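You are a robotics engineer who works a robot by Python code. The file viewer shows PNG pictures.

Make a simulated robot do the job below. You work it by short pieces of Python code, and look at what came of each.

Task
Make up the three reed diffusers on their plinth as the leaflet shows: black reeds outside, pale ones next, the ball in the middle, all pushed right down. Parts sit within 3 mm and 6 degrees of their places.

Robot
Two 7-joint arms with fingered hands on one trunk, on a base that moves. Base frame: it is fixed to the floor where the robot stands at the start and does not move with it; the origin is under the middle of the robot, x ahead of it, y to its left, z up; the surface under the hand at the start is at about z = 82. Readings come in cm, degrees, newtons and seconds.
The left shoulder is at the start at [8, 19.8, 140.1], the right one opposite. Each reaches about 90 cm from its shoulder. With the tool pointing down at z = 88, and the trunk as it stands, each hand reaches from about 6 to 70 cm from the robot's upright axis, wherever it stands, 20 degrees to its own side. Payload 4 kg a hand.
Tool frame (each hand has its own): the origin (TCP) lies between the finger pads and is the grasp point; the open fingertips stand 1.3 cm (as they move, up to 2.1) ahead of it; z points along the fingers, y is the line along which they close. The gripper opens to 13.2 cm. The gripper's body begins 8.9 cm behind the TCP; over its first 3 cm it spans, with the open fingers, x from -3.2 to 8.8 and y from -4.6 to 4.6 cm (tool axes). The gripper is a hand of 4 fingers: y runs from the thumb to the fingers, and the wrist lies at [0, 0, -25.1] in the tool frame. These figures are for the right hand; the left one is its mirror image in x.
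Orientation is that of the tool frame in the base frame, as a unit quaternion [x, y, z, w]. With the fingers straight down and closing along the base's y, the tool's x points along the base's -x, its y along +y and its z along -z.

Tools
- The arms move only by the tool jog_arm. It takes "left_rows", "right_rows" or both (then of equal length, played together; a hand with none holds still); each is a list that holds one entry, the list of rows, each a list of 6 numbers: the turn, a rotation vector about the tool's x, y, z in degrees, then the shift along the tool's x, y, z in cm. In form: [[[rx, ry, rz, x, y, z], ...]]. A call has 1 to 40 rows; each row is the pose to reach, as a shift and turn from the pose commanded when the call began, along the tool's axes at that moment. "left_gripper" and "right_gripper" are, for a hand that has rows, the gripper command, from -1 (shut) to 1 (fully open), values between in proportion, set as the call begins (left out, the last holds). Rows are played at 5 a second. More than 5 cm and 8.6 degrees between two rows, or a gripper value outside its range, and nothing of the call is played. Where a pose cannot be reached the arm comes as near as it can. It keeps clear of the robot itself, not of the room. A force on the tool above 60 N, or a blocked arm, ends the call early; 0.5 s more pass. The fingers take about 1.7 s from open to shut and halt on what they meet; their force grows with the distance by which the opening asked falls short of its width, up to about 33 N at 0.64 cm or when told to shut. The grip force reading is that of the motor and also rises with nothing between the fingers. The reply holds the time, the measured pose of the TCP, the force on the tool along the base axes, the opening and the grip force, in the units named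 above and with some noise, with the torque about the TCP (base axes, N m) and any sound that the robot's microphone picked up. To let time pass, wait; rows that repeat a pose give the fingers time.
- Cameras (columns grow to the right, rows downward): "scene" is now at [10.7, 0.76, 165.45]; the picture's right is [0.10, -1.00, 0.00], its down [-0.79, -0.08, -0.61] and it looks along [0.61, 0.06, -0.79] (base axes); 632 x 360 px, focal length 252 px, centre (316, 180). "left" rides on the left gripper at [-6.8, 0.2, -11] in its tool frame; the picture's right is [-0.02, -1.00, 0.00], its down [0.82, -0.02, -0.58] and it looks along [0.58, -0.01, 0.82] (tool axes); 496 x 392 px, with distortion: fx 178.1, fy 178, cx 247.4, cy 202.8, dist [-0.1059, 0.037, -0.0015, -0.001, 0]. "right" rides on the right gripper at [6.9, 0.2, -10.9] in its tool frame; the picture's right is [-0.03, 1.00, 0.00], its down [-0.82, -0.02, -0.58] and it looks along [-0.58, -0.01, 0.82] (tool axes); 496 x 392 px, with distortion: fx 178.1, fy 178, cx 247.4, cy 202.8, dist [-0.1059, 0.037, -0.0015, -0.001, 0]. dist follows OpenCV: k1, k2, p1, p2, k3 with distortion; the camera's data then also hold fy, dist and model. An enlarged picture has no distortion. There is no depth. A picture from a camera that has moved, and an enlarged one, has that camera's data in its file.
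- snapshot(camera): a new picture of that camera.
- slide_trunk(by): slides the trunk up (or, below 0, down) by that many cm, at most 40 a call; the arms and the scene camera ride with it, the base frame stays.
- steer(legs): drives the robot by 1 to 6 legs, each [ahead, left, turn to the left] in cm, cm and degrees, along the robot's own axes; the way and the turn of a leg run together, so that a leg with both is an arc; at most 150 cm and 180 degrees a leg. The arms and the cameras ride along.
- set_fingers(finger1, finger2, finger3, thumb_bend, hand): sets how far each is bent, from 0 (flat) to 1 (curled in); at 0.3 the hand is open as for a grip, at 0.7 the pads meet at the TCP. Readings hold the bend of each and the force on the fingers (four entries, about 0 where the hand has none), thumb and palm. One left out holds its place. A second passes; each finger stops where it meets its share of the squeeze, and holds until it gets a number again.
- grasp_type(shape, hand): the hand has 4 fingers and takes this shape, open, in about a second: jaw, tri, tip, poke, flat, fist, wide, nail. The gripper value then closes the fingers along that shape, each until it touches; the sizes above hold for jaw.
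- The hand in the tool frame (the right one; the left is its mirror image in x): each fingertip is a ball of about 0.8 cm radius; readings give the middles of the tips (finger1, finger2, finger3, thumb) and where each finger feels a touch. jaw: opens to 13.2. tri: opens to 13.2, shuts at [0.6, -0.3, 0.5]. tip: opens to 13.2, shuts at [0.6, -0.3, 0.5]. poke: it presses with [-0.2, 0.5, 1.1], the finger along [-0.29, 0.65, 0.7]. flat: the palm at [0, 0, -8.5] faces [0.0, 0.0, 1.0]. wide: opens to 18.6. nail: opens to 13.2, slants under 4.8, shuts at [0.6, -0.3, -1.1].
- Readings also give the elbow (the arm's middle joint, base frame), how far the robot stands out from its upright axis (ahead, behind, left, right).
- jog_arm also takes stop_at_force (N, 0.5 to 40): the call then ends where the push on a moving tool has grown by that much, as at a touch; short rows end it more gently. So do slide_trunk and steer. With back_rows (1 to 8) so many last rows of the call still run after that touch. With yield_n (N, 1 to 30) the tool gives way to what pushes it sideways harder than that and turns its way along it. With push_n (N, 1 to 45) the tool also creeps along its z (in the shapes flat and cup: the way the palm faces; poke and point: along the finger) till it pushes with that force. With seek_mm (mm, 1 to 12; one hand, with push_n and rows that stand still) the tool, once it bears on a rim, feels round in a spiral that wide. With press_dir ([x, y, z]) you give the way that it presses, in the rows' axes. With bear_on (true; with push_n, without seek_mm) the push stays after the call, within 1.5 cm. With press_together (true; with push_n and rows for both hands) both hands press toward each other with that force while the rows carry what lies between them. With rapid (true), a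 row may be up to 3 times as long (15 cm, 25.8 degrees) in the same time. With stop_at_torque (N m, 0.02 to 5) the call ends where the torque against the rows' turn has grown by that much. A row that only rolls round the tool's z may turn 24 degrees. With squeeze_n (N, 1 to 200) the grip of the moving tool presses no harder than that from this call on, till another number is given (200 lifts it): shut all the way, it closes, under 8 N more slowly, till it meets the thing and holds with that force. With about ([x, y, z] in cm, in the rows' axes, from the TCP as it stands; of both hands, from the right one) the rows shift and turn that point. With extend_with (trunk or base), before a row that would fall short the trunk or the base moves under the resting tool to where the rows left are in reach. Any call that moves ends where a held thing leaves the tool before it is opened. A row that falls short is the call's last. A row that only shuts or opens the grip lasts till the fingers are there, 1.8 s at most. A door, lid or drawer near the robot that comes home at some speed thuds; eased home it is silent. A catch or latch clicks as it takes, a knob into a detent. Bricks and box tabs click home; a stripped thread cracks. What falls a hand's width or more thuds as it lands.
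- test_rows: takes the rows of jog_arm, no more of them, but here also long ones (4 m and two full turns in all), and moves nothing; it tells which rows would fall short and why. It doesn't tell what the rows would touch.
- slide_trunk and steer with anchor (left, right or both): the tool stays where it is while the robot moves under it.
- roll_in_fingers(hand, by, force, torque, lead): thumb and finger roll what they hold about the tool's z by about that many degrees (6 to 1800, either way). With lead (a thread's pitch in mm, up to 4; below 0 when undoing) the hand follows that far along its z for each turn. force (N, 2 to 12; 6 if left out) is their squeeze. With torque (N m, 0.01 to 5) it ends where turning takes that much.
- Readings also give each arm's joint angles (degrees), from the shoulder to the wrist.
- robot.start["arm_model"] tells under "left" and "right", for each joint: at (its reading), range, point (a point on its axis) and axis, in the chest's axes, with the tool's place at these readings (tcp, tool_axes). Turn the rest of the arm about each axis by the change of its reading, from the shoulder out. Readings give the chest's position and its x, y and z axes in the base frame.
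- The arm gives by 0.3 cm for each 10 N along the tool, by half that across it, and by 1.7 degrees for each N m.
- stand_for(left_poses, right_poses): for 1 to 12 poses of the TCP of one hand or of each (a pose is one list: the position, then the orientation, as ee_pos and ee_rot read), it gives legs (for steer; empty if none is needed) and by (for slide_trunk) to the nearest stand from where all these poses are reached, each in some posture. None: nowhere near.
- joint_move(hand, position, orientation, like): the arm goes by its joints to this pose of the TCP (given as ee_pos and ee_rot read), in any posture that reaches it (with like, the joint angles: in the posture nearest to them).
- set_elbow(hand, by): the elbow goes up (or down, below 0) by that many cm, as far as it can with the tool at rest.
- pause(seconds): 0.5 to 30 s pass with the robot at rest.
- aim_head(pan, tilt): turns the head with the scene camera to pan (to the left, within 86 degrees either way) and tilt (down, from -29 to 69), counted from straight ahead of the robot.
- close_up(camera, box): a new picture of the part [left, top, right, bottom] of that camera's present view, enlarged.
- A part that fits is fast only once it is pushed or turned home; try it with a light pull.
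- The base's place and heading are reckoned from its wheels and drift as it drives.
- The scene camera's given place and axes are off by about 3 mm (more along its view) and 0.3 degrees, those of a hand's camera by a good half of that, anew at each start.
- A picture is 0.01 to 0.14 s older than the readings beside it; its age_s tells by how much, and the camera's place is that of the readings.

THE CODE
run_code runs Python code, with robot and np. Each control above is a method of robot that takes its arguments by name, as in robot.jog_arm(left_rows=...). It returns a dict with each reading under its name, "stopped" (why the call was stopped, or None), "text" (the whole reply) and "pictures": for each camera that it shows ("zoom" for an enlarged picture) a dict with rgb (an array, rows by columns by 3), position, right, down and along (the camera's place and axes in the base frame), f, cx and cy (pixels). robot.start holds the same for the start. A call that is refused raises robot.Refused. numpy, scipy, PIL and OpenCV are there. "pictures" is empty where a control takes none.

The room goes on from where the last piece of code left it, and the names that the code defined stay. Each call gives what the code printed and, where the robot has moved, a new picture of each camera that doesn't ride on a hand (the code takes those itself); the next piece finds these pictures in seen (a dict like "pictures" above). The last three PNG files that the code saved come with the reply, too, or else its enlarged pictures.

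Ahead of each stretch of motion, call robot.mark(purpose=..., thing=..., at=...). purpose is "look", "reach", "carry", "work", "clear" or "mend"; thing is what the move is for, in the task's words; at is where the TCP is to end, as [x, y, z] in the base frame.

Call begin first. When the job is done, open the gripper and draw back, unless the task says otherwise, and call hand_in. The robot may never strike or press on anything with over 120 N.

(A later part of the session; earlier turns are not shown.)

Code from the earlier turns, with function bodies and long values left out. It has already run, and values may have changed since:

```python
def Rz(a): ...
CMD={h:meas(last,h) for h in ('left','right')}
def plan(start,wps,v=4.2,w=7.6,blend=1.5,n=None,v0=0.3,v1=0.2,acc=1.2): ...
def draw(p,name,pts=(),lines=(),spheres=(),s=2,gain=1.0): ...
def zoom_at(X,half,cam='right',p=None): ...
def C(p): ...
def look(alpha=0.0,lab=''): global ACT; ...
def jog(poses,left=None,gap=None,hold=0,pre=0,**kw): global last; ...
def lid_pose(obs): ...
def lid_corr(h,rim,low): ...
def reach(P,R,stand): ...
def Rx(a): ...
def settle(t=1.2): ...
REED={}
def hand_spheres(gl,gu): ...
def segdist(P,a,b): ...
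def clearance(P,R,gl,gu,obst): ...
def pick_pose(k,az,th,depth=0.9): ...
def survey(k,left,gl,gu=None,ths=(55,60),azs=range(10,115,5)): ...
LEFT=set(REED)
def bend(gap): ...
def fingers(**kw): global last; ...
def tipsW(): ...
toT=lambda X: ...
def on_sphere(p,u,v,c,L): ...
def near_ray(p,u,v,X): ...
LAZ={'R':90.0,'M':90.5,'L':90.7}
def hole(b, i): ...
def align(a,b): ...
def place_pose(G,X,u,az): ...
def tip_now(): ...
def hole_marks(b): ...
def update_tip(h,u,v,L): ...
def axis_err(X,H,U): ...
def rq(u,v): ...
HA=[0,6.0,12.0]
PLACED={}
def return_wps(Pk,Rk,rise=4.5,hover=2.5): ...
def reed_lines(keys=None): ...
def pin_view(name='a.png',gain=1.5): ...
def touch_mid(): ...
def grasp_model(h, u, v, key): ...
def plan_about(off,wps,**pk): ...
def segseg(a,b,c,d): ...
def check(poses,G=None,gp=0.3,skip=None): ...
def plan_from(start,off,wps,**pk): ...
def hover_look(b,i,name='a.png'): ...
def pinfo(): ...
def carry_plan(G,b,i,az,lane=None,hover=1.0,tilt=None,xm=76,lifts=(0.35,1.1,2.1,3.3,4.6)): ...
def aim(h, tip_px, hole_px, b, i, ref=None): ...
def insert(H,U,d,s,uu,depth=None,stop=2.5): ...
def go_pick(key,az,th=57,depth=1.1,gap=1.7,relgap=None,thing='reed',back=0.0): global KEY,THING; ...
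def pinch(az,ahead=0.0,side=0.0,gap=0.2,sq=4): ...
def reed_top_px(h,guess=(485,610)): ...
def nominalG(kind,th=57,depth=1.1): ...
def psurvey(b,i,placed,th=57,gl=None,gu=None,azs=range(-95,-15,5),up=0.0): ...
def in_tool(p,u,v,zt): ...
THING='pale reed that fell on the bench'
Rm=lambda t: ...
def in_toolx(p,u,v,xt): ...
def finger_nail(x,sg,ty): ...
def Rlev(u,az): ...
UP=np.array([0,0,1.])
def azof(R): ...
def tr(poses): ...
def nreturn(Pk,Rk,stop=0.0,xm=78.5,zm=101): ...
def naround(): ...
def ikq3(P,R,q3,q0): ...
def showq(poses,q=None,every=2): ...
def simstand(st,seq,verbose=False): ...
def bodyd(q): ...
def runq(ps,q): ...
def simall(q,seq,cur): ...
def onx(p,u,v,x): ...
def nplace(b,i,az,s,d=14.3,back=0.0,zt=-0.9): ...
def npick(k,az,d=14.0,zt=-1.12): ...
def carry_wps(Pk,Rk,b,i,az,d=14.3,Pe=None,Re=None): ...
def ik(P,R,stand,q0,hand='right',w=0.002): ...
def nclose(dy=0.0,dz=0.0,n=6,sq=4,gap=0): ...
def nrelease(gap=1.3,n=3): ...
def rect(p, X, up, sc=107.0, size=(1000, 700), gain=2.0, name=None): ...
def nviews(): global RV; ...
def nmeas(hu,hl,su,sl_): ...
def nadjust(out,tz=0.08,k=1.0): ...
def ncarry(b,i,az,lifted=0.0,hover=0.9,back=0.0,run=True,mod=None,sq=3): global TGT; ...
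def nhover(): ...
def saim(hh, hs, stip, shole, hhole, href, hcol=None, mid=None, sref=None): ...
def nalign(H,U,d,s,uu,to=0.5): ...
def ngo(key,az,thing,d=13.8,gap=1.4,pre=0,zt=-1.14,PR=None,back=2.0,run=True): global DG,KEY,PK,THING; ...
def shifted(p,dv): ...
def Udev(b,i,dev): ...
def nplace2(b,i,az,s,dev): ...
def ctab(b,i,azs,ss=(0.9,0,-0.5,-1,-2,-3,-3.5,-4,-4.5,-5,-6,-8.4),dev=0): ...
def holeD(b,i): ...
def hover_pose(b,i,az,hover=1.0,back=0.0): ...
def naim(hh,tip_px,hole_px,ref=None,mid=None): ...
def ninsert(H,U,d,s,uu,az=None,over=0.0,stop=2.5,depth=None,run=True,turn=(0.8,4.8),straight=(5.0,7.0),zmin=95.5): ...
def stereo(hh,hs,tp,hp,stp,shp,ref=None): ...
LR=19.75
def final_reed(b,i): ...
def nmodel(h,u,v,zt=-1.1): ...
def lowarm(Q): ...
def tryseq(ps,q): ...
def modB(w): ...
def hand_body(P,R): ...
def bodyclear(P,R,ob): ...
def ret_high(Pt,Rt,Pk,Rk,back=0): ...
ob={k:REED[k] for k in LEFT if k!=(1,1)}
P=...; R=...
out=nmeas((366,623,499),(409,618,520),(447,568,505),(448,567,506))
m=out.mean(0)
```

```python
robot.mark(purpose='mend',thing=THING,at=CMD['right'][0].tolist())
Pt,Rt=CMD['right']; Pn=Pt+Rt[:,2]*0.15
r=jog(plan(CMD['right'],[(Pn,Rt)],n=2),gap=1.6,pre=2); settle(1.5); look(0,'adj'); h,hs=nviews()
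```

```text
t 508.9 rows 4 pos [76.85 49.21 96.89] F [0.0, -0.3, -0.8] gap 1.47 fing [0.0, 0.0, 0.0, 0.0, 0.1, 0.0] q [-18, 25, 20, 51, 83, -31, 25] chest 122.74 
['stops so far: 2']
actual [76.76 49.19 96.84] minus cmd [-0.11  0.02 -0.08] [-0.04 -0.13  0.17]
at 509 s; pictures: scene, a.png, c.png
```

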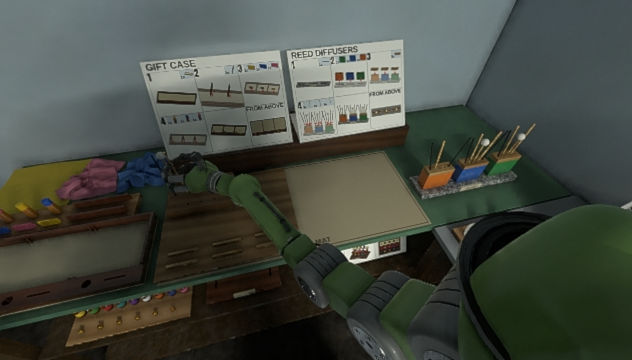

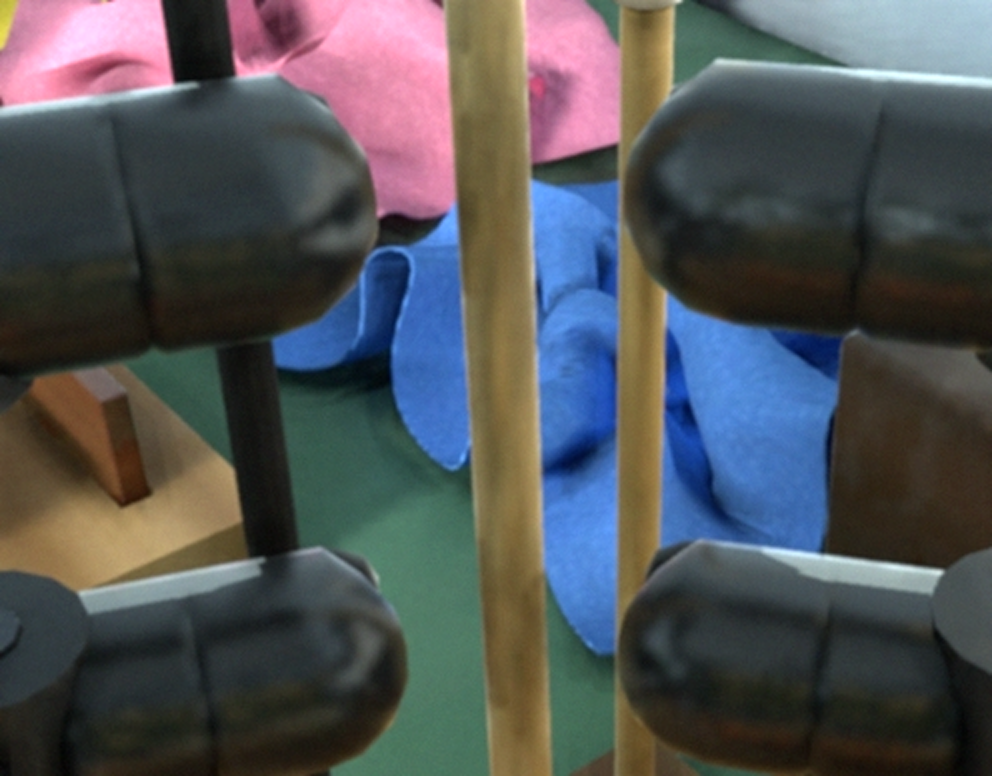

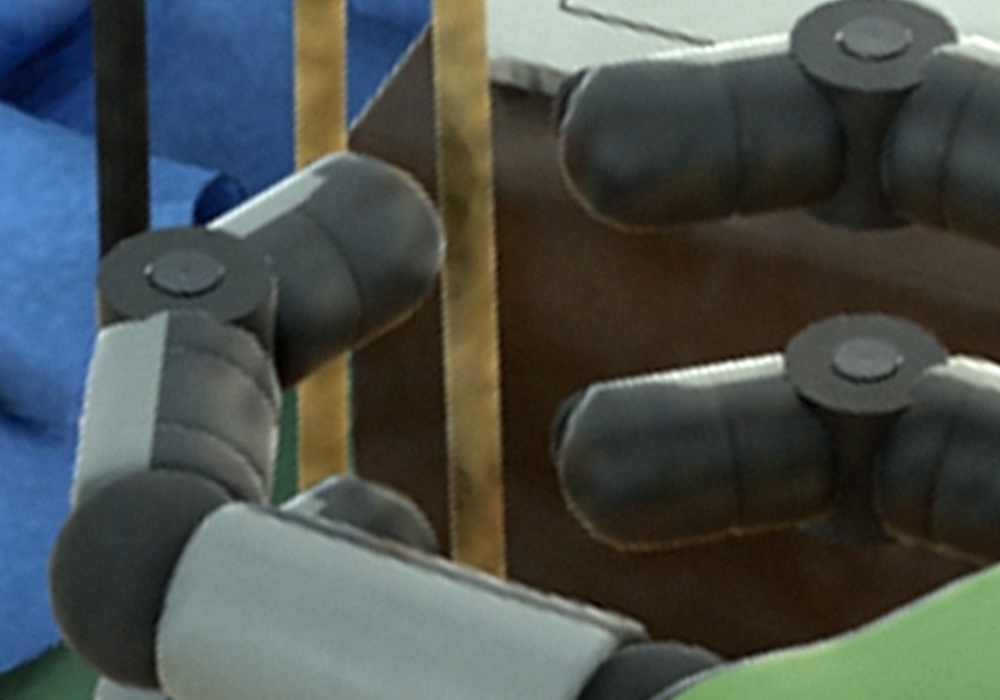

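```python
out=nmeas((377,626,494),(407,619,517),(444,561,467),(439,558,476)); m=out.mean(0); print(m)
Pn,Rn=nadjust(out,tz=0.0,k=0.8)
ob={k:REED[k] for k in LEFT if k!=(1,1)}; print(clearance(Pn,Rn,1.6,1.6,ob))
robot.mark(purpose='mend',thing=THING,at=Pn.tolist())
r=jog(plan(CMD['right'],[(Pn,Rn)],n=3)); settle(); look(0,'adj'); h,hs=nviews()
```

```text
dy,dz upper/lower [[-0.05, 0.58], [0.03, 0.47]] cy,cz 0.86 -0.5
[-0.01  0.52]
shift [-0.03 -0.01  0.52] tilt [-1.   1.4]
(np.float64(1.42), (1, 0), 'lo-1_0')
t 509.9 rows 3 pos [77.14 49.74 96.77] F [0.8, -0.4, 0.3] gap 1.47 fing [0.0, 0.0, 0.0, 0.0, 0.1, 0.0] q [-19, 26, 20, 49, 80, -31, 26] chest 122.74 
['stops so far: 2']
actual [77.11 49.67 96.84] minus cmd [-0.07  0.07 -0.04] [ 0.02 -0.16  0.02]
at 510 s; pictures: scene, a.png, c.png
```

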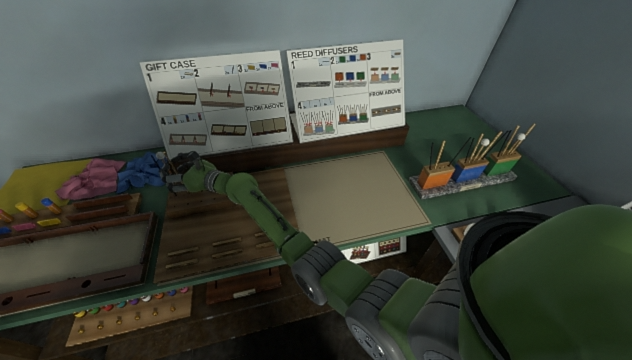

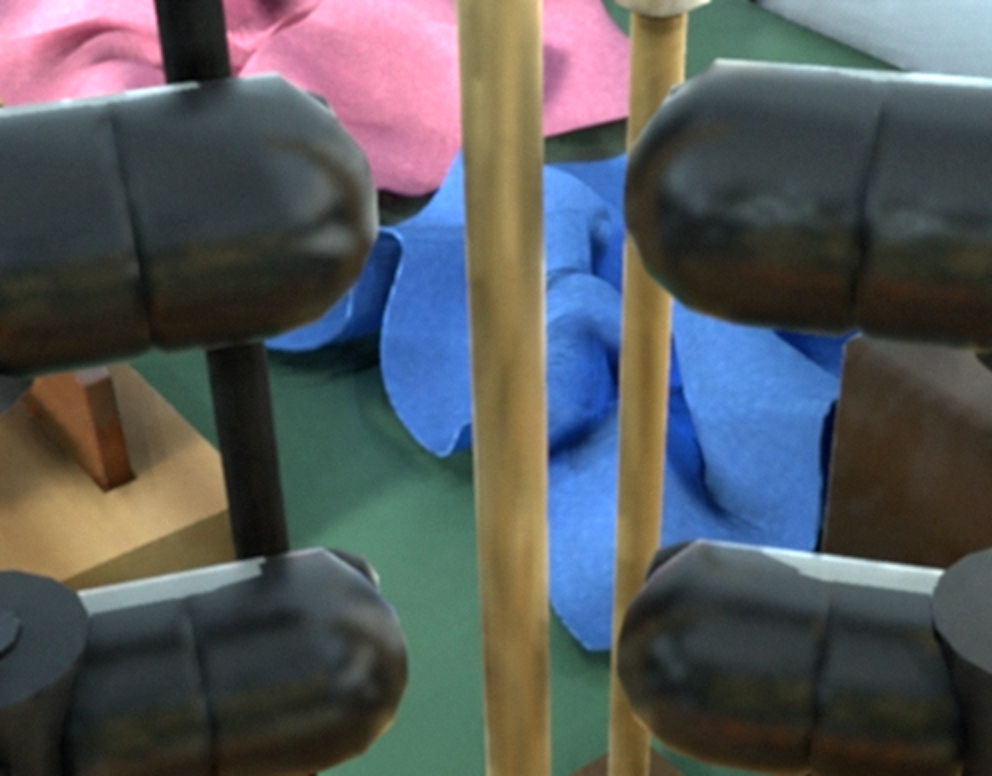

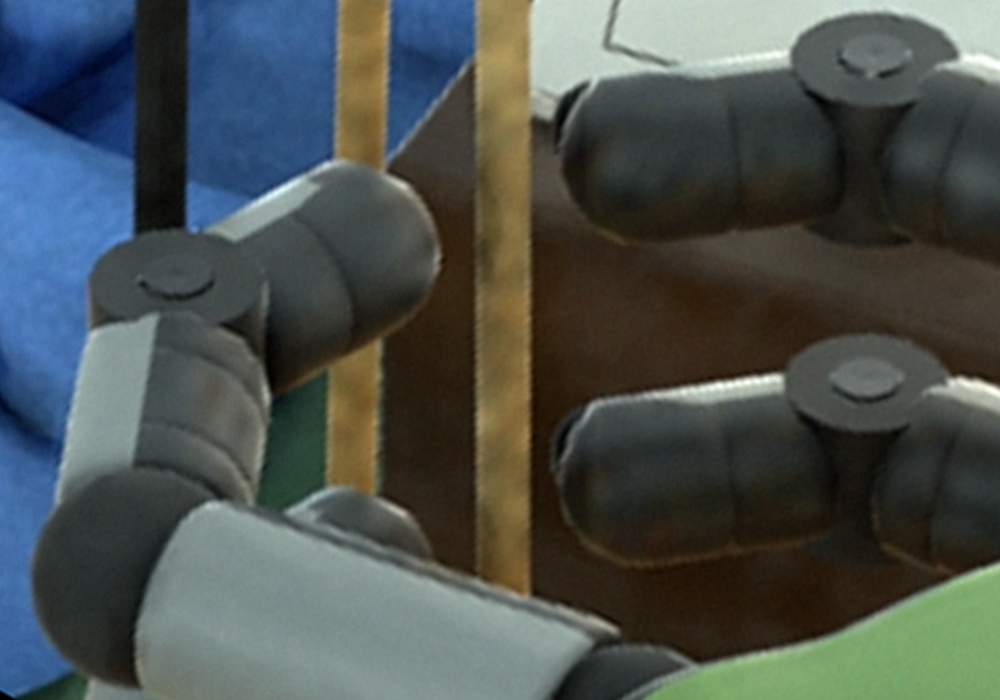

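```python
out=nmeas((377,626,505),(407,619,516),(441,561,502),(435,557,503)); m=out.mean(0); print(m)
robot.mark(purpose='reach',thing=THING,at=CMD['right'][0].tolist())
ht=nclose(0.0,-0.04)
```

```text
dy,dz upper/lower [[0.02, 0.02], [0.02, -0.09]] cy,cz 0.88 -0.48
[ 0.02 -0.04]
t 511.7 rows 6 pos [77.17 49.66 96.76] F [-0.4, 0.1, 0.1] gap 0.31 fing [3.2, 2.2, 3.5, 0.1, 2.3, 0.0] q [-18, 26, 21, 50, 80, -31, 27] chest 122.74 
['stops so far: 2']
tips [1.85, 0.9, -1.08] [1.84, -0.89, -1.18] ff [3.2, 2.2, 3.5, 0.1, 2.3, 0.0] grip 4.3 gap 0.31 ['right_touch: [[1.83, 0.21, -1.02], [-1.78, 0.16, -1.11], [-1.79, -0.35, -1.09], [1.96, -0.19, -1.15]]']
actual [76.96 49.73 96.75] minus cmd [-0.19  0.16 -0.13] [ 0.02 -0.09  0.1 ]
at 512 s; pictures: scene, a.png, c.png, b.png
```

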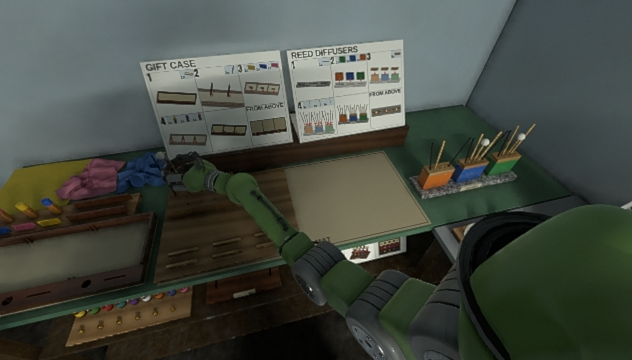

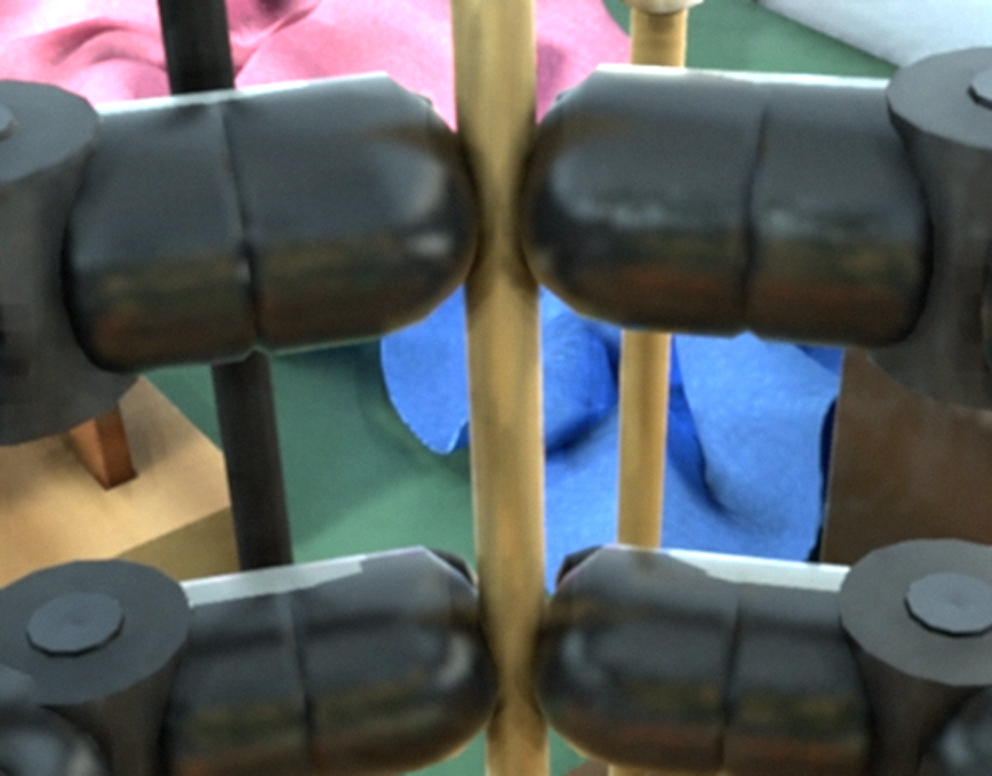

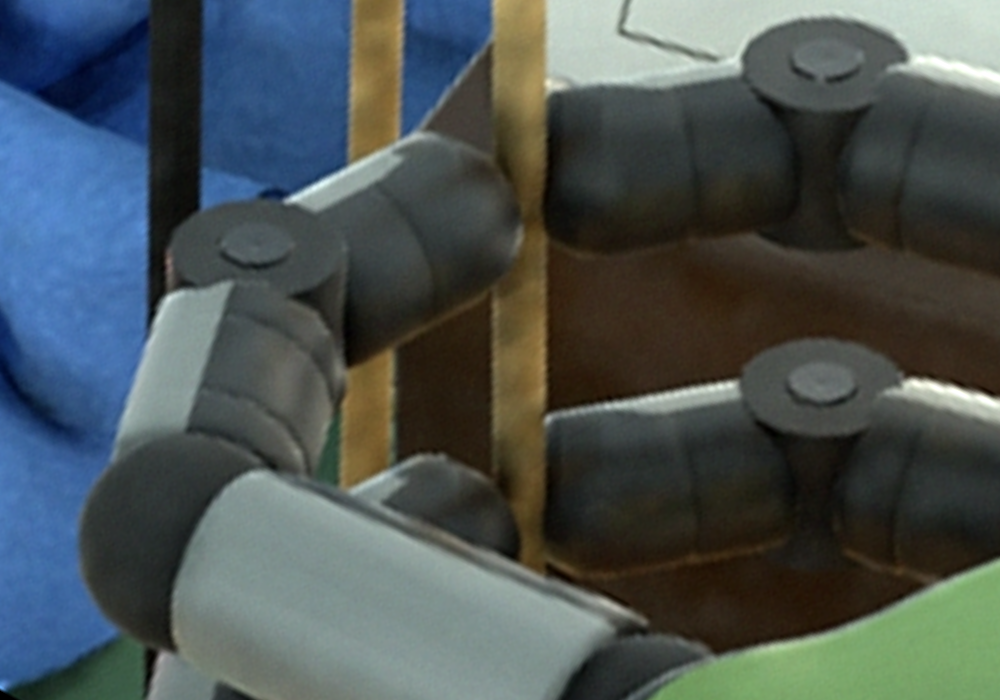

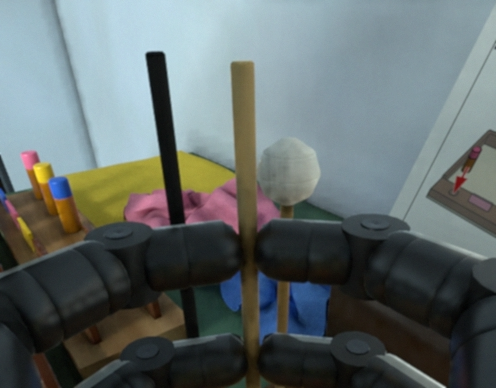

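```python
G=nmodel(ht,2*243,2*63,-1.09); DEV=0; DEVX=0.0
def Udev(b,i,dev):
    H,U=hole(b,i); e=Rz(LAZ[b])@np.array([1.,0,0]); a=np.radians(HA[abs(i)]-dev)*np.sign(i); u=e*np.sin(a)+UP*np.cos(a)+np.array([np.tan(np.radians(DEVX)),0,0]); return u/np.linalg.norm(u)
for DEVX in (0,-1.5,-2.5):
    print(DEVX); ctab('L',-1,[-17,-14,-12,-10,-8],dev=0)
DEVX=-2.0
ps=ncarry('L',-1,-14,hover=0.8,run=False)
print([np.round(w[0],1).tolist() for w in carry_wps(*CMD['right'],'L',-1,-14,Pe=ps[-1][0],Re=ps[-1][1])])
print(min(bodyclear(P,R,PLACED) for P,R in ps))
```

```text
top [ 5.94 -0.04 -1.09] tip [-13.81  -0.17  -1.09]
0
   -17 0 [0.88, 0.39, 0.3, 0.21, 0.07, -0.04, -0.12, -0.19, -0.26, -0.32, -0.44, -0.74]
   -14 0 [0.77, 0.25, 0.16, 0.14, 0.07, 0.02, -0.01, -0.03, -0.06, -0.11, -0.26, -0.6]
   -12 0 [0.71, 0.16, 0.06, 0.04, -0.01, -0.07, -0.09, -0.12, -0.14, -0.17, -0.23, -0.49]
   -10 0 [0.65, 0.07, -0.03, -0.06, -0.1, -0.15, -0.18, -0.2, -0.22, -0.24, -0.3, -0.42]
   -8 0 [0.59, -0.01, -0.13, -0.15, -0.19, -0.24, -0.27, -0.29, -0.31, -0.32, -0.38, -0.48]
-1.5
   -17 0 [1.08, 0.65, 0.56, 0.46, 0.32, 0.15, 0.07, 0.0, -0.07, -0.14, -0.31, -0.67]
   -14 0 [0.98, 0.52, 0.44, 0.4, 0.32, 0.25, 0.2, 0.16, 0.12, 0.04, -0.11, -0.51]
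   -12 0 [0.92, 0.44, 0.35, 0.31, 0.23, 0.16, 0.13, 0.08, 0.04, 0.0, -0.07, -0.39]
   -10 0 [0.85, 0.35, 0.26, 0.23, 0.15, 0.07, 0.04, 0.01, -0.03, -0.07, -0.14, -0.32]
   -8 0 [0.78, 0.26, 0.16, 0.13, 0.06, -0.01, -0.04, -0.07, -0.11, -0.15, -0.22, -0.38]
-2.5
   -17 0 [1.23, 0.83, 0.73, 0.64, 0.46, 0.29, 0.21, 0.14, 0.06, -0.04, -0.21, -0.61]
   -14 0 [1.13, 0.7, 0.62, 0.57, 0.49, 0.39, 0.34, 0.29, 0.24, 0.15, -0.01, -0.44]
   -12 0 [1.06, 0.62, 0.54, 0.49, 0.4, 0.31, 0.26, 0.21, 0.17, 0.12, 0.04, -0.32]
   -10 0 [1.0, 0.54, 0.45, 0.4, 0.31, 0.23, 0.19, 0.14, 0.09, 0.05, -0.04, -0.25]
   -8 0 [0.93, 0.45, 0.36, 0.32, 0.23, 0.14, 0.11, 0.07, 0.02, -0.03, -0.11, -0.32]
31 rows; hand (np.float64(0.75), 30, "(('L', -2), 'up1_0')") reed (np.float64(1.11), 30, "('L', -2)") every row is in reach
body 15.6 err 0.0 [ 66  -7  48  75  79 -56  56]
NOT RUN
[[77.3, 49.8, 101.5], [75.6, 47.4, 103.5], [72.0, 29.0, 106.8], [78.0, 4.0, 109.3], [76.0, -15.0, 109.3], [70.5, -32.1, 109.3], [65.3, -35.8, 108.7], [63.3, -36.1, 106.3]]
(2.92, "('L', 2)")
at 512 s; pictures: scene
```

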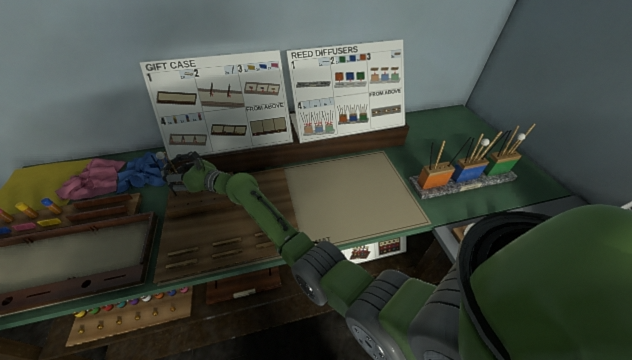

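```python
def modP(w):
    w=list(w); w[2]=(np.array([75.5,29,106.8]),w[2][1]); w[3]=(np.array([77,4,109.3]),w[3][1]); return w
res=ncarry('L',-1,-14,hover=0.8,sq=4,mod=modP)
```

```text
31 rows; hand (np.float64(0.75), 30, "(('L', -2), 'up1_0')") reed (np.float64(1.11), 30, "('L', -2)") every row is in reach
body 15.6 err 0.0 [ 66  -7  48  75  79 -56  57]
t 518.8 rows 32 pos [ 63.07 -36.   106.36] F [0.3, 0.5, 0.0] gap 0.29 fing [2.5, 2.8, 2.8, 0.0, 2.4, 0.0] q [66, -8, 49, 75, 80, -56, 56] chest 122.72 
['stops so far: 2']
tips [1.77, 0.81, -1.11] [1.84, -0.89, -1.18] ff [2.5, 2.8, 2.8, 0.0, 2.4, 0.0] grip 3.8 gap 0.29 ['right_touch: [[1.75, 0.22, -1.06], [-1.77, 0.32, -1.18], [-1.87, -0.24, -1.1], [1.9, -0.27, -1.12]]']
actual [ 63.04 -35.97 106.36] minus cmd [-0.26  0.12  0.04] [-0.18 -0.21 -0.  ]
at 519 s; pictures: scene, a.png, b.png, c.png
```

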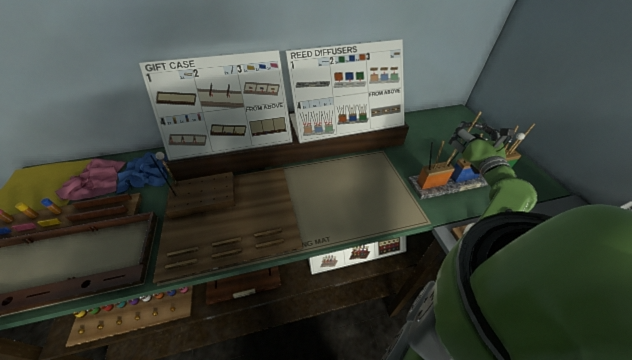

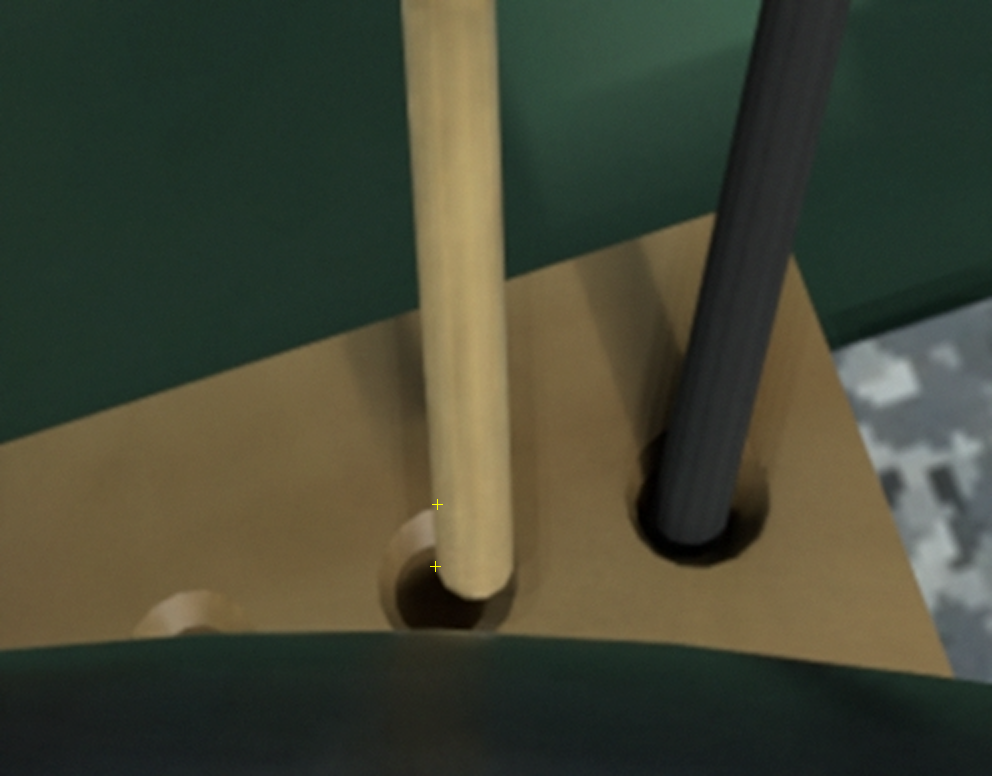

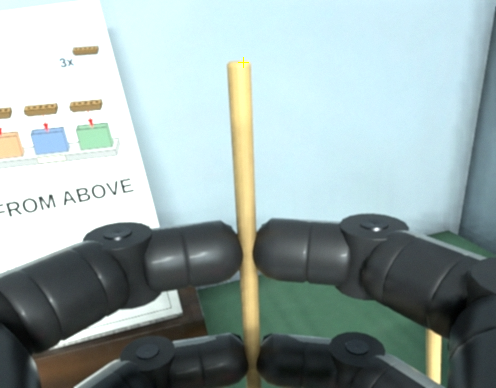

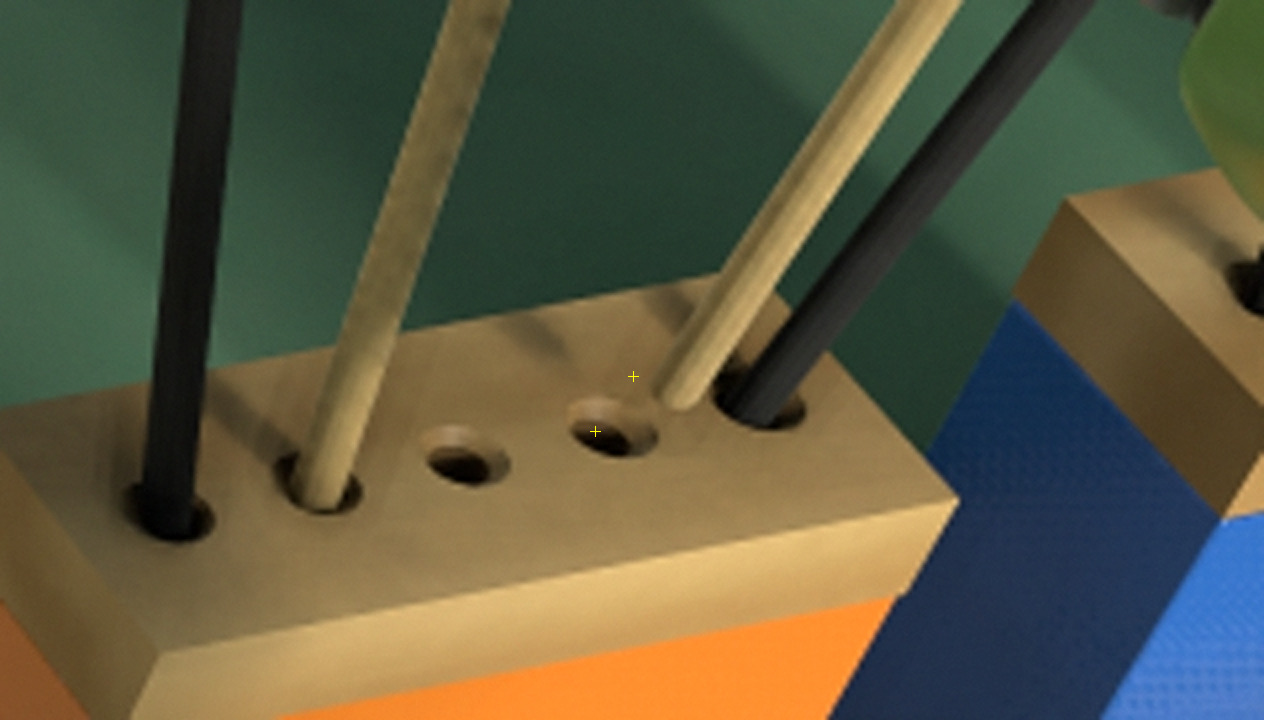

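```python
hh,ht,hs=res
d2,s2=stereo(hh,hs,(476,577),(448,579),(677,397),(613,427))
H,U,d,s,uu=naim(hh,(476,577),(448,579),mid=-1.11)
print(in_toolx(ht,2*239,2*63,G['top'][0]),G['top'])
for dep in (4,5,6):
    ninsert(H,U,(d+d2)/2,(s+s2)/2,uu,az=-13,over=0,zmin=94.5,depth=dep,straight=(20,21),run=False)
```

```text
stereo corr [0.35 0.15 0.03] height 0.79 [0.01 0.01]
lid [ 62.42 -32.47  91.85] tip in tool [-13.81   0.07  -1.54] corr [0.35 0.16 0.03] tool [ 0.   -0.24  0.31] height 0.78 angle off [ 0.79 -1.75 -0.16]
[ 5.93 -0.13 -0.95] [ 5.93 -0.17 -0.93]
15 rows; hand (np.float64(-0.1), 14, "(('L', -2), 'up1_0')") reed (9,) every row is in reach
body 15.4 err 0.0 low 99.8
NOT RUN
17 rows; hand (np.float64(-0.18), 16, "(('L', -2), 'up1_0')") reed (9,) every row is in reach
body 15.4 err 0.0 low 98.8
NOT RUN
19 rows; hand (np.float64(-0.27), 18, "(('L', -2), 'up1_0')") reed (9,) every row is in reach
body 15.4 err 0.0 low 97.9
NOT RUN
at 519 s; pictures: scene
```

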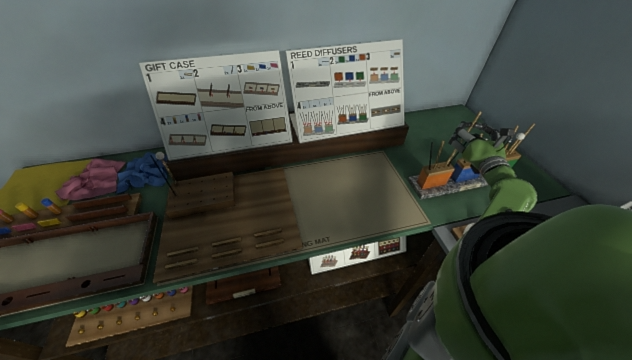

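```python
res=nalign(H,U,(d+d2)/2,(s+s2)/2,uu,to=0.45)
hs2=zoom_at(np.array([62.5,-35,101]),36,'scene'); draw(C(hs2),'b.png',gain=1.5,pts=[PLACED[k]['top'] for k in PLACED])
```

```text
t 519.7 rows 3 pos [ 63.01 -36.04 105.99] F [-0.1, -0.5, 0.6] gap 0.28 fing [2.0, 2.9, 3.0, 0.0, 2.1, 0.0] q [67, -8, 48, 75, 82, -54, 54] chest 122.73 
['stops so far: 2']
tips [1.77, 0.81, -1.11] [1.87, -0.86, -1.07] ff [2.0, 2.9, 3.0, 0.0, 2.1, 0.0] grip 4.2 gap 0.28 ['right_touch: [[1.83, 0.16, -1.06], [-1.92, 0.25, -1.16], [-1.83, -0.25, -1.1], [1.92, -0.36, -1.06]]']
actual [ 62.97 -36.06 105.85] minus cmd [-0.28  0.04 -0.17] [-0.25  0.09  0.1 ]
at 520 s; pictures: scene, a.png, c.png, b.png
```

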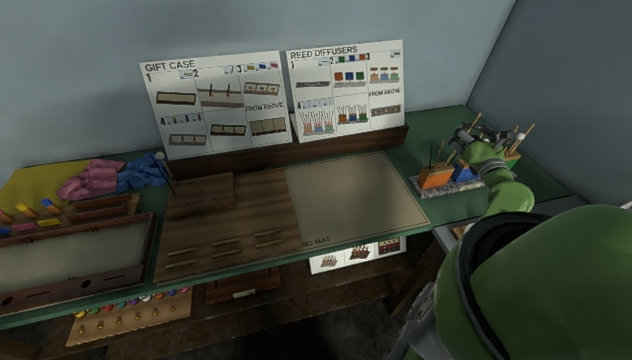

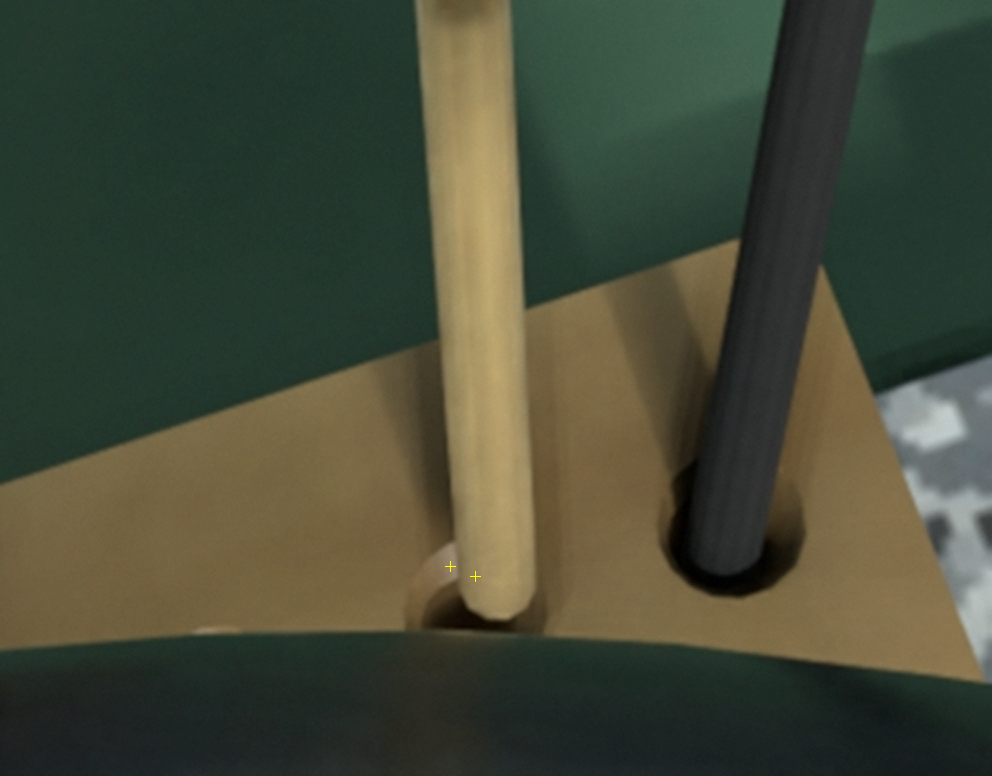

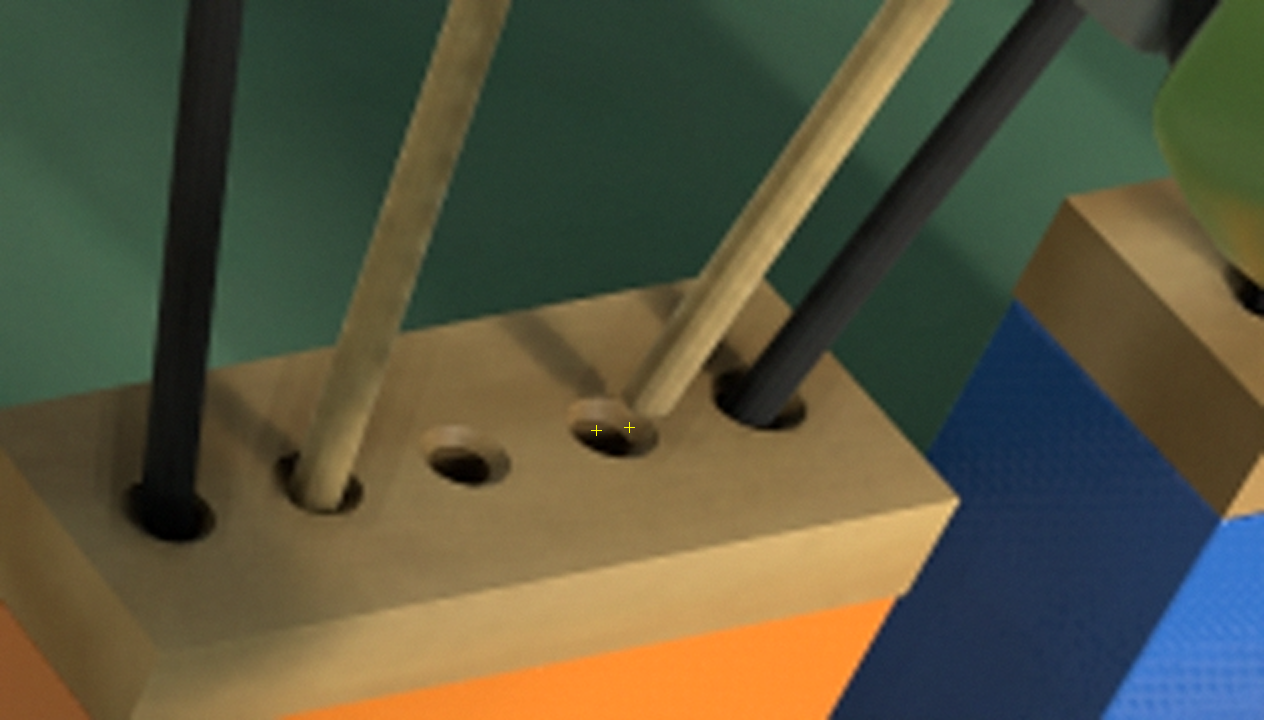

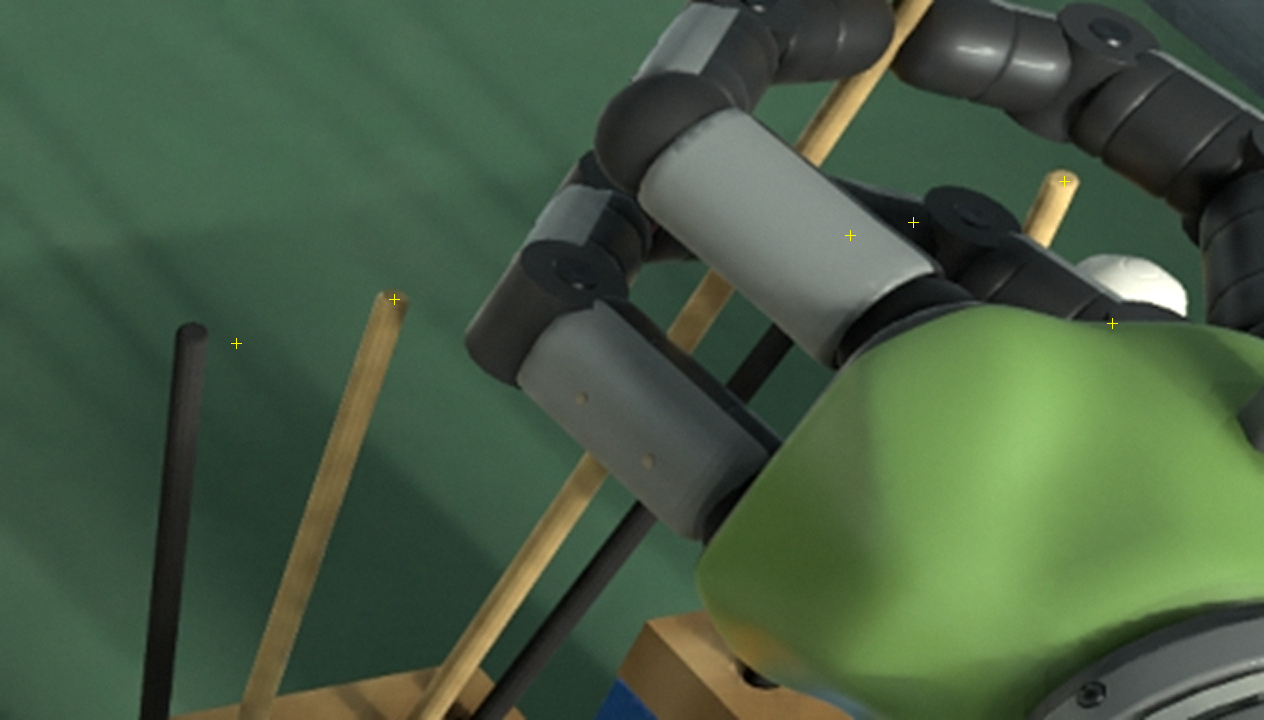

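```python
hh,ht,hs=res
d2,s2=stereo(hh,hs,(498,597),(478,611),(648,404),(613,427))
H,U,d,s,uu=naim(hh,(498,597),(478,611),mid=-1.1)
print(in_toolx(ht,2*238,2*63,G['top'][0]),G['top'])
off=np.array([0.26,-0.09,0.05])+np.array([-0.07,0,0])
PL0=dict(PLACED); PLACED={k:dict(kind=v['kind'],base=v['base']+off,top=v['top']+off) for k,v in PL0.items()}
for az in (-16,-14,-12):
  for dep in (4,5):
    print(az,dep,end=' '); ninsert(H,U,(d+d2)/2,(s+s2)/2,uu,az=az,over=0,zmin=94.5,depth=dep,straight=(20,21),run=False)
PLACED=PL0
```

```text
stereo corr [0.11 0.16 0.02] height 0.45 [0.02 0.02]
lid [ 62.21 -32.51  91.85] tip in tool [-13.8    0.2   -1.66] corr [0.03 0.19 0.02] tool [-0.   -0.19 -0.01] height 0.24 angle off [ 0.48 -0.97 -0.09]
[ 5.93 -0.15 -0.83] [ 5.93 -0.23 -0.86]
-16 4 14 rows; hand (np.float64(0.32), 13, "(('L', 1), 'up-1_1')") reed (9,) every row is in reach
body 15.1 err 0.0 low 99.9
NOT RUN
-16 5 16 rows; hand (np.float64(0.12), 15, "(('L', 1), 'up-1_1')") reed (9,) every row is in reach
body 15.1 err 0.0 low 99.2
NOT RUN
-14 4 14 rows; hand (np.float64(0.29), 13, "(('L', -2), 'up1_0')") reed (9,) every row is in reach
body 15.3 err 0.0 low 99.6
NOT RUN
-14 5 16 rows; hand (np.float64(0.21), 15, "(('L', -2), 'up1_0')") reed (9,) every row is in reach
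body 15.3 err 0.0 low 98.7
NOT RUN
-12 4 14 rows; hand (np.float64(0.23), 13, "(('L', -2), 'up1_0')") reed (9,) every row is in reach
body 15.3 err 0.0 low 99.5
NOT RUN
-12 5 16 rows; hand (np.float64(0.13), 15, "(('L', -2), 'up1_0')") reed (9,) every row is in reach
body 15.3 err 0.0 low 98.6
NOT RUN
at 520 s; pictures: scene
```

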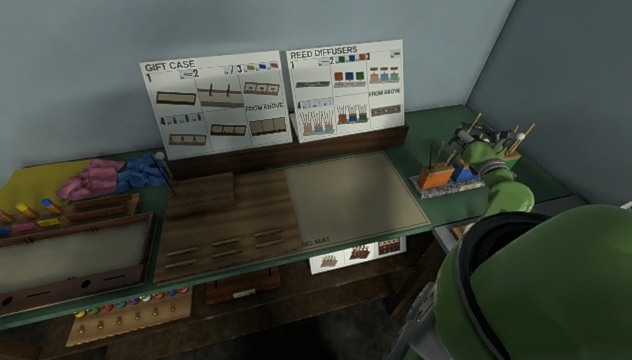

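```python
PLACED={k:dict(kind=v['kind'],base=v['base']+off,top=v['top']+off) for k,v in PL0.items()}
ht=ninsert(H,U,np.array([0.1,0.17,0.02]),0.44,uu,az=-13.5,over=0,zmin=94.5,depth=5,straight=(20,21))
PLACED=PL0
```

```text
16 rows; hand (np.float64(0.16), 15, "(('L', -2), 'up1_0')") reed (9,) every row is in reach
body 15.4 err 0.0 low 98.5
t 523.3 rows 16 pos [ 63.07 -35.3  100.54] F [0.4, 0.7, 0.0] gap 0.22 fing [2.4, 2.8, 2.8, 0.1, 2.2, 0.0] q [66, -8, 41, 74, 90, -51, 42] chest 122.73 
['stops so far: 2']
actual [ 63.04 -35.37 100.61] minus cmd [-0.26  0.09 -0.02] [-0.15 -0.1  -0.07]
tip now [ 62.51 -33.55  86.84] top [ 61.78 -35.65 106.46]
tips [1.77, 0.81, -1.11] [1.87, -0.86, -1.07] ff [2.4, 2.8, 2.8, 0.1, 2.2, 0.0] grip 3.7 gap 0.22 ['right_touch: [[1.79, 0.21, -1.09], [-1.92, 0.22, -1.12], [-1.75, -0.18, -1.17], [1.85, -0.24, -1.06]]']
at 523 s; pictures: scene, b.png, a.png
```

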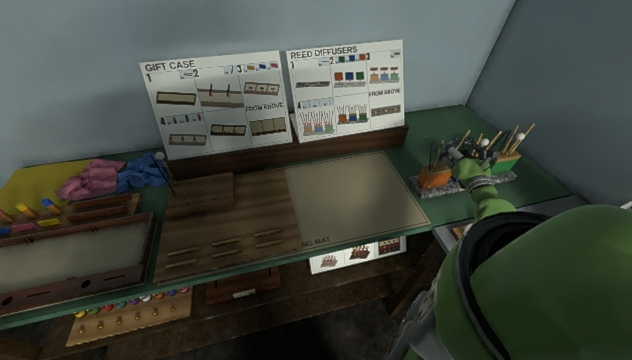

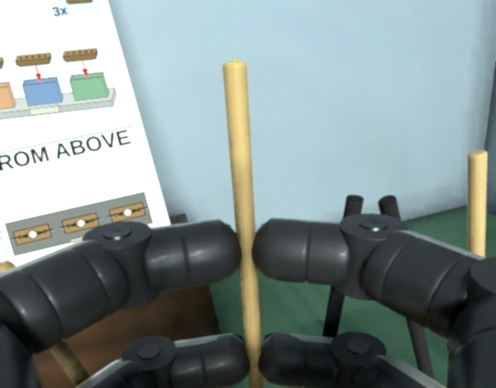

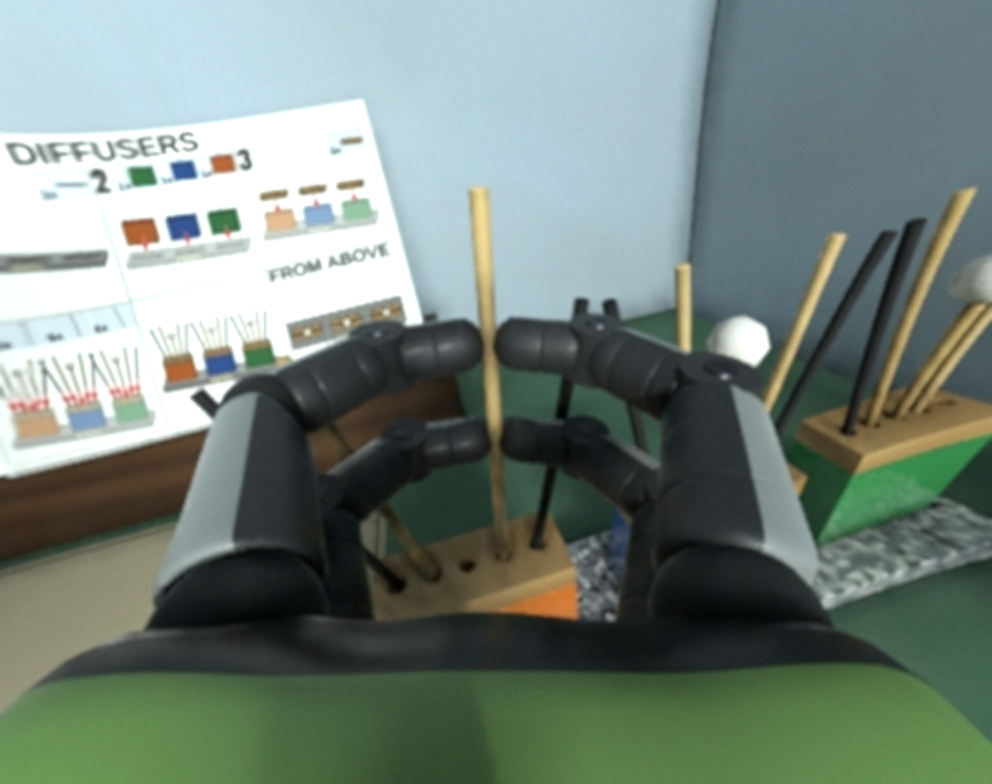

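```python
for gp in (0.25,0.9,1.2,1.6): print(gp,clearance(*ACT,gp,gp,PLACED))
h=nrelease(gap=0.95,n=3)
```

```text
0.25 (np.float64(0.22), ('L', -2), 'up1_0')
0.9 (np.float64(0.09), ('L', 1), 'up-1_1')
1.2 (np.float64(-0.02), ('L', 1), 'up-1_1')
1.6 (np.float64(-0.15), ('L', 1), 'up-1_1')
t 524.7 rows 3 pos [ 63.07 -35.3  100.58] F [-0.3, -0.4, -0.4] gap 0.91 fing [0.0, 0.0, 0.1, 0.0, 0.0, 0.0] q [66, -8, 41, 74, 90, -51, 42] chest 122.73 
['stops so far: 2']
actual [ 63.04 -35.37 100.65] minus cmd [-0.26  0.09  0.02] [-0.14 -0.12 -0.07]
at 525 s; pictures: scene, b.png
```

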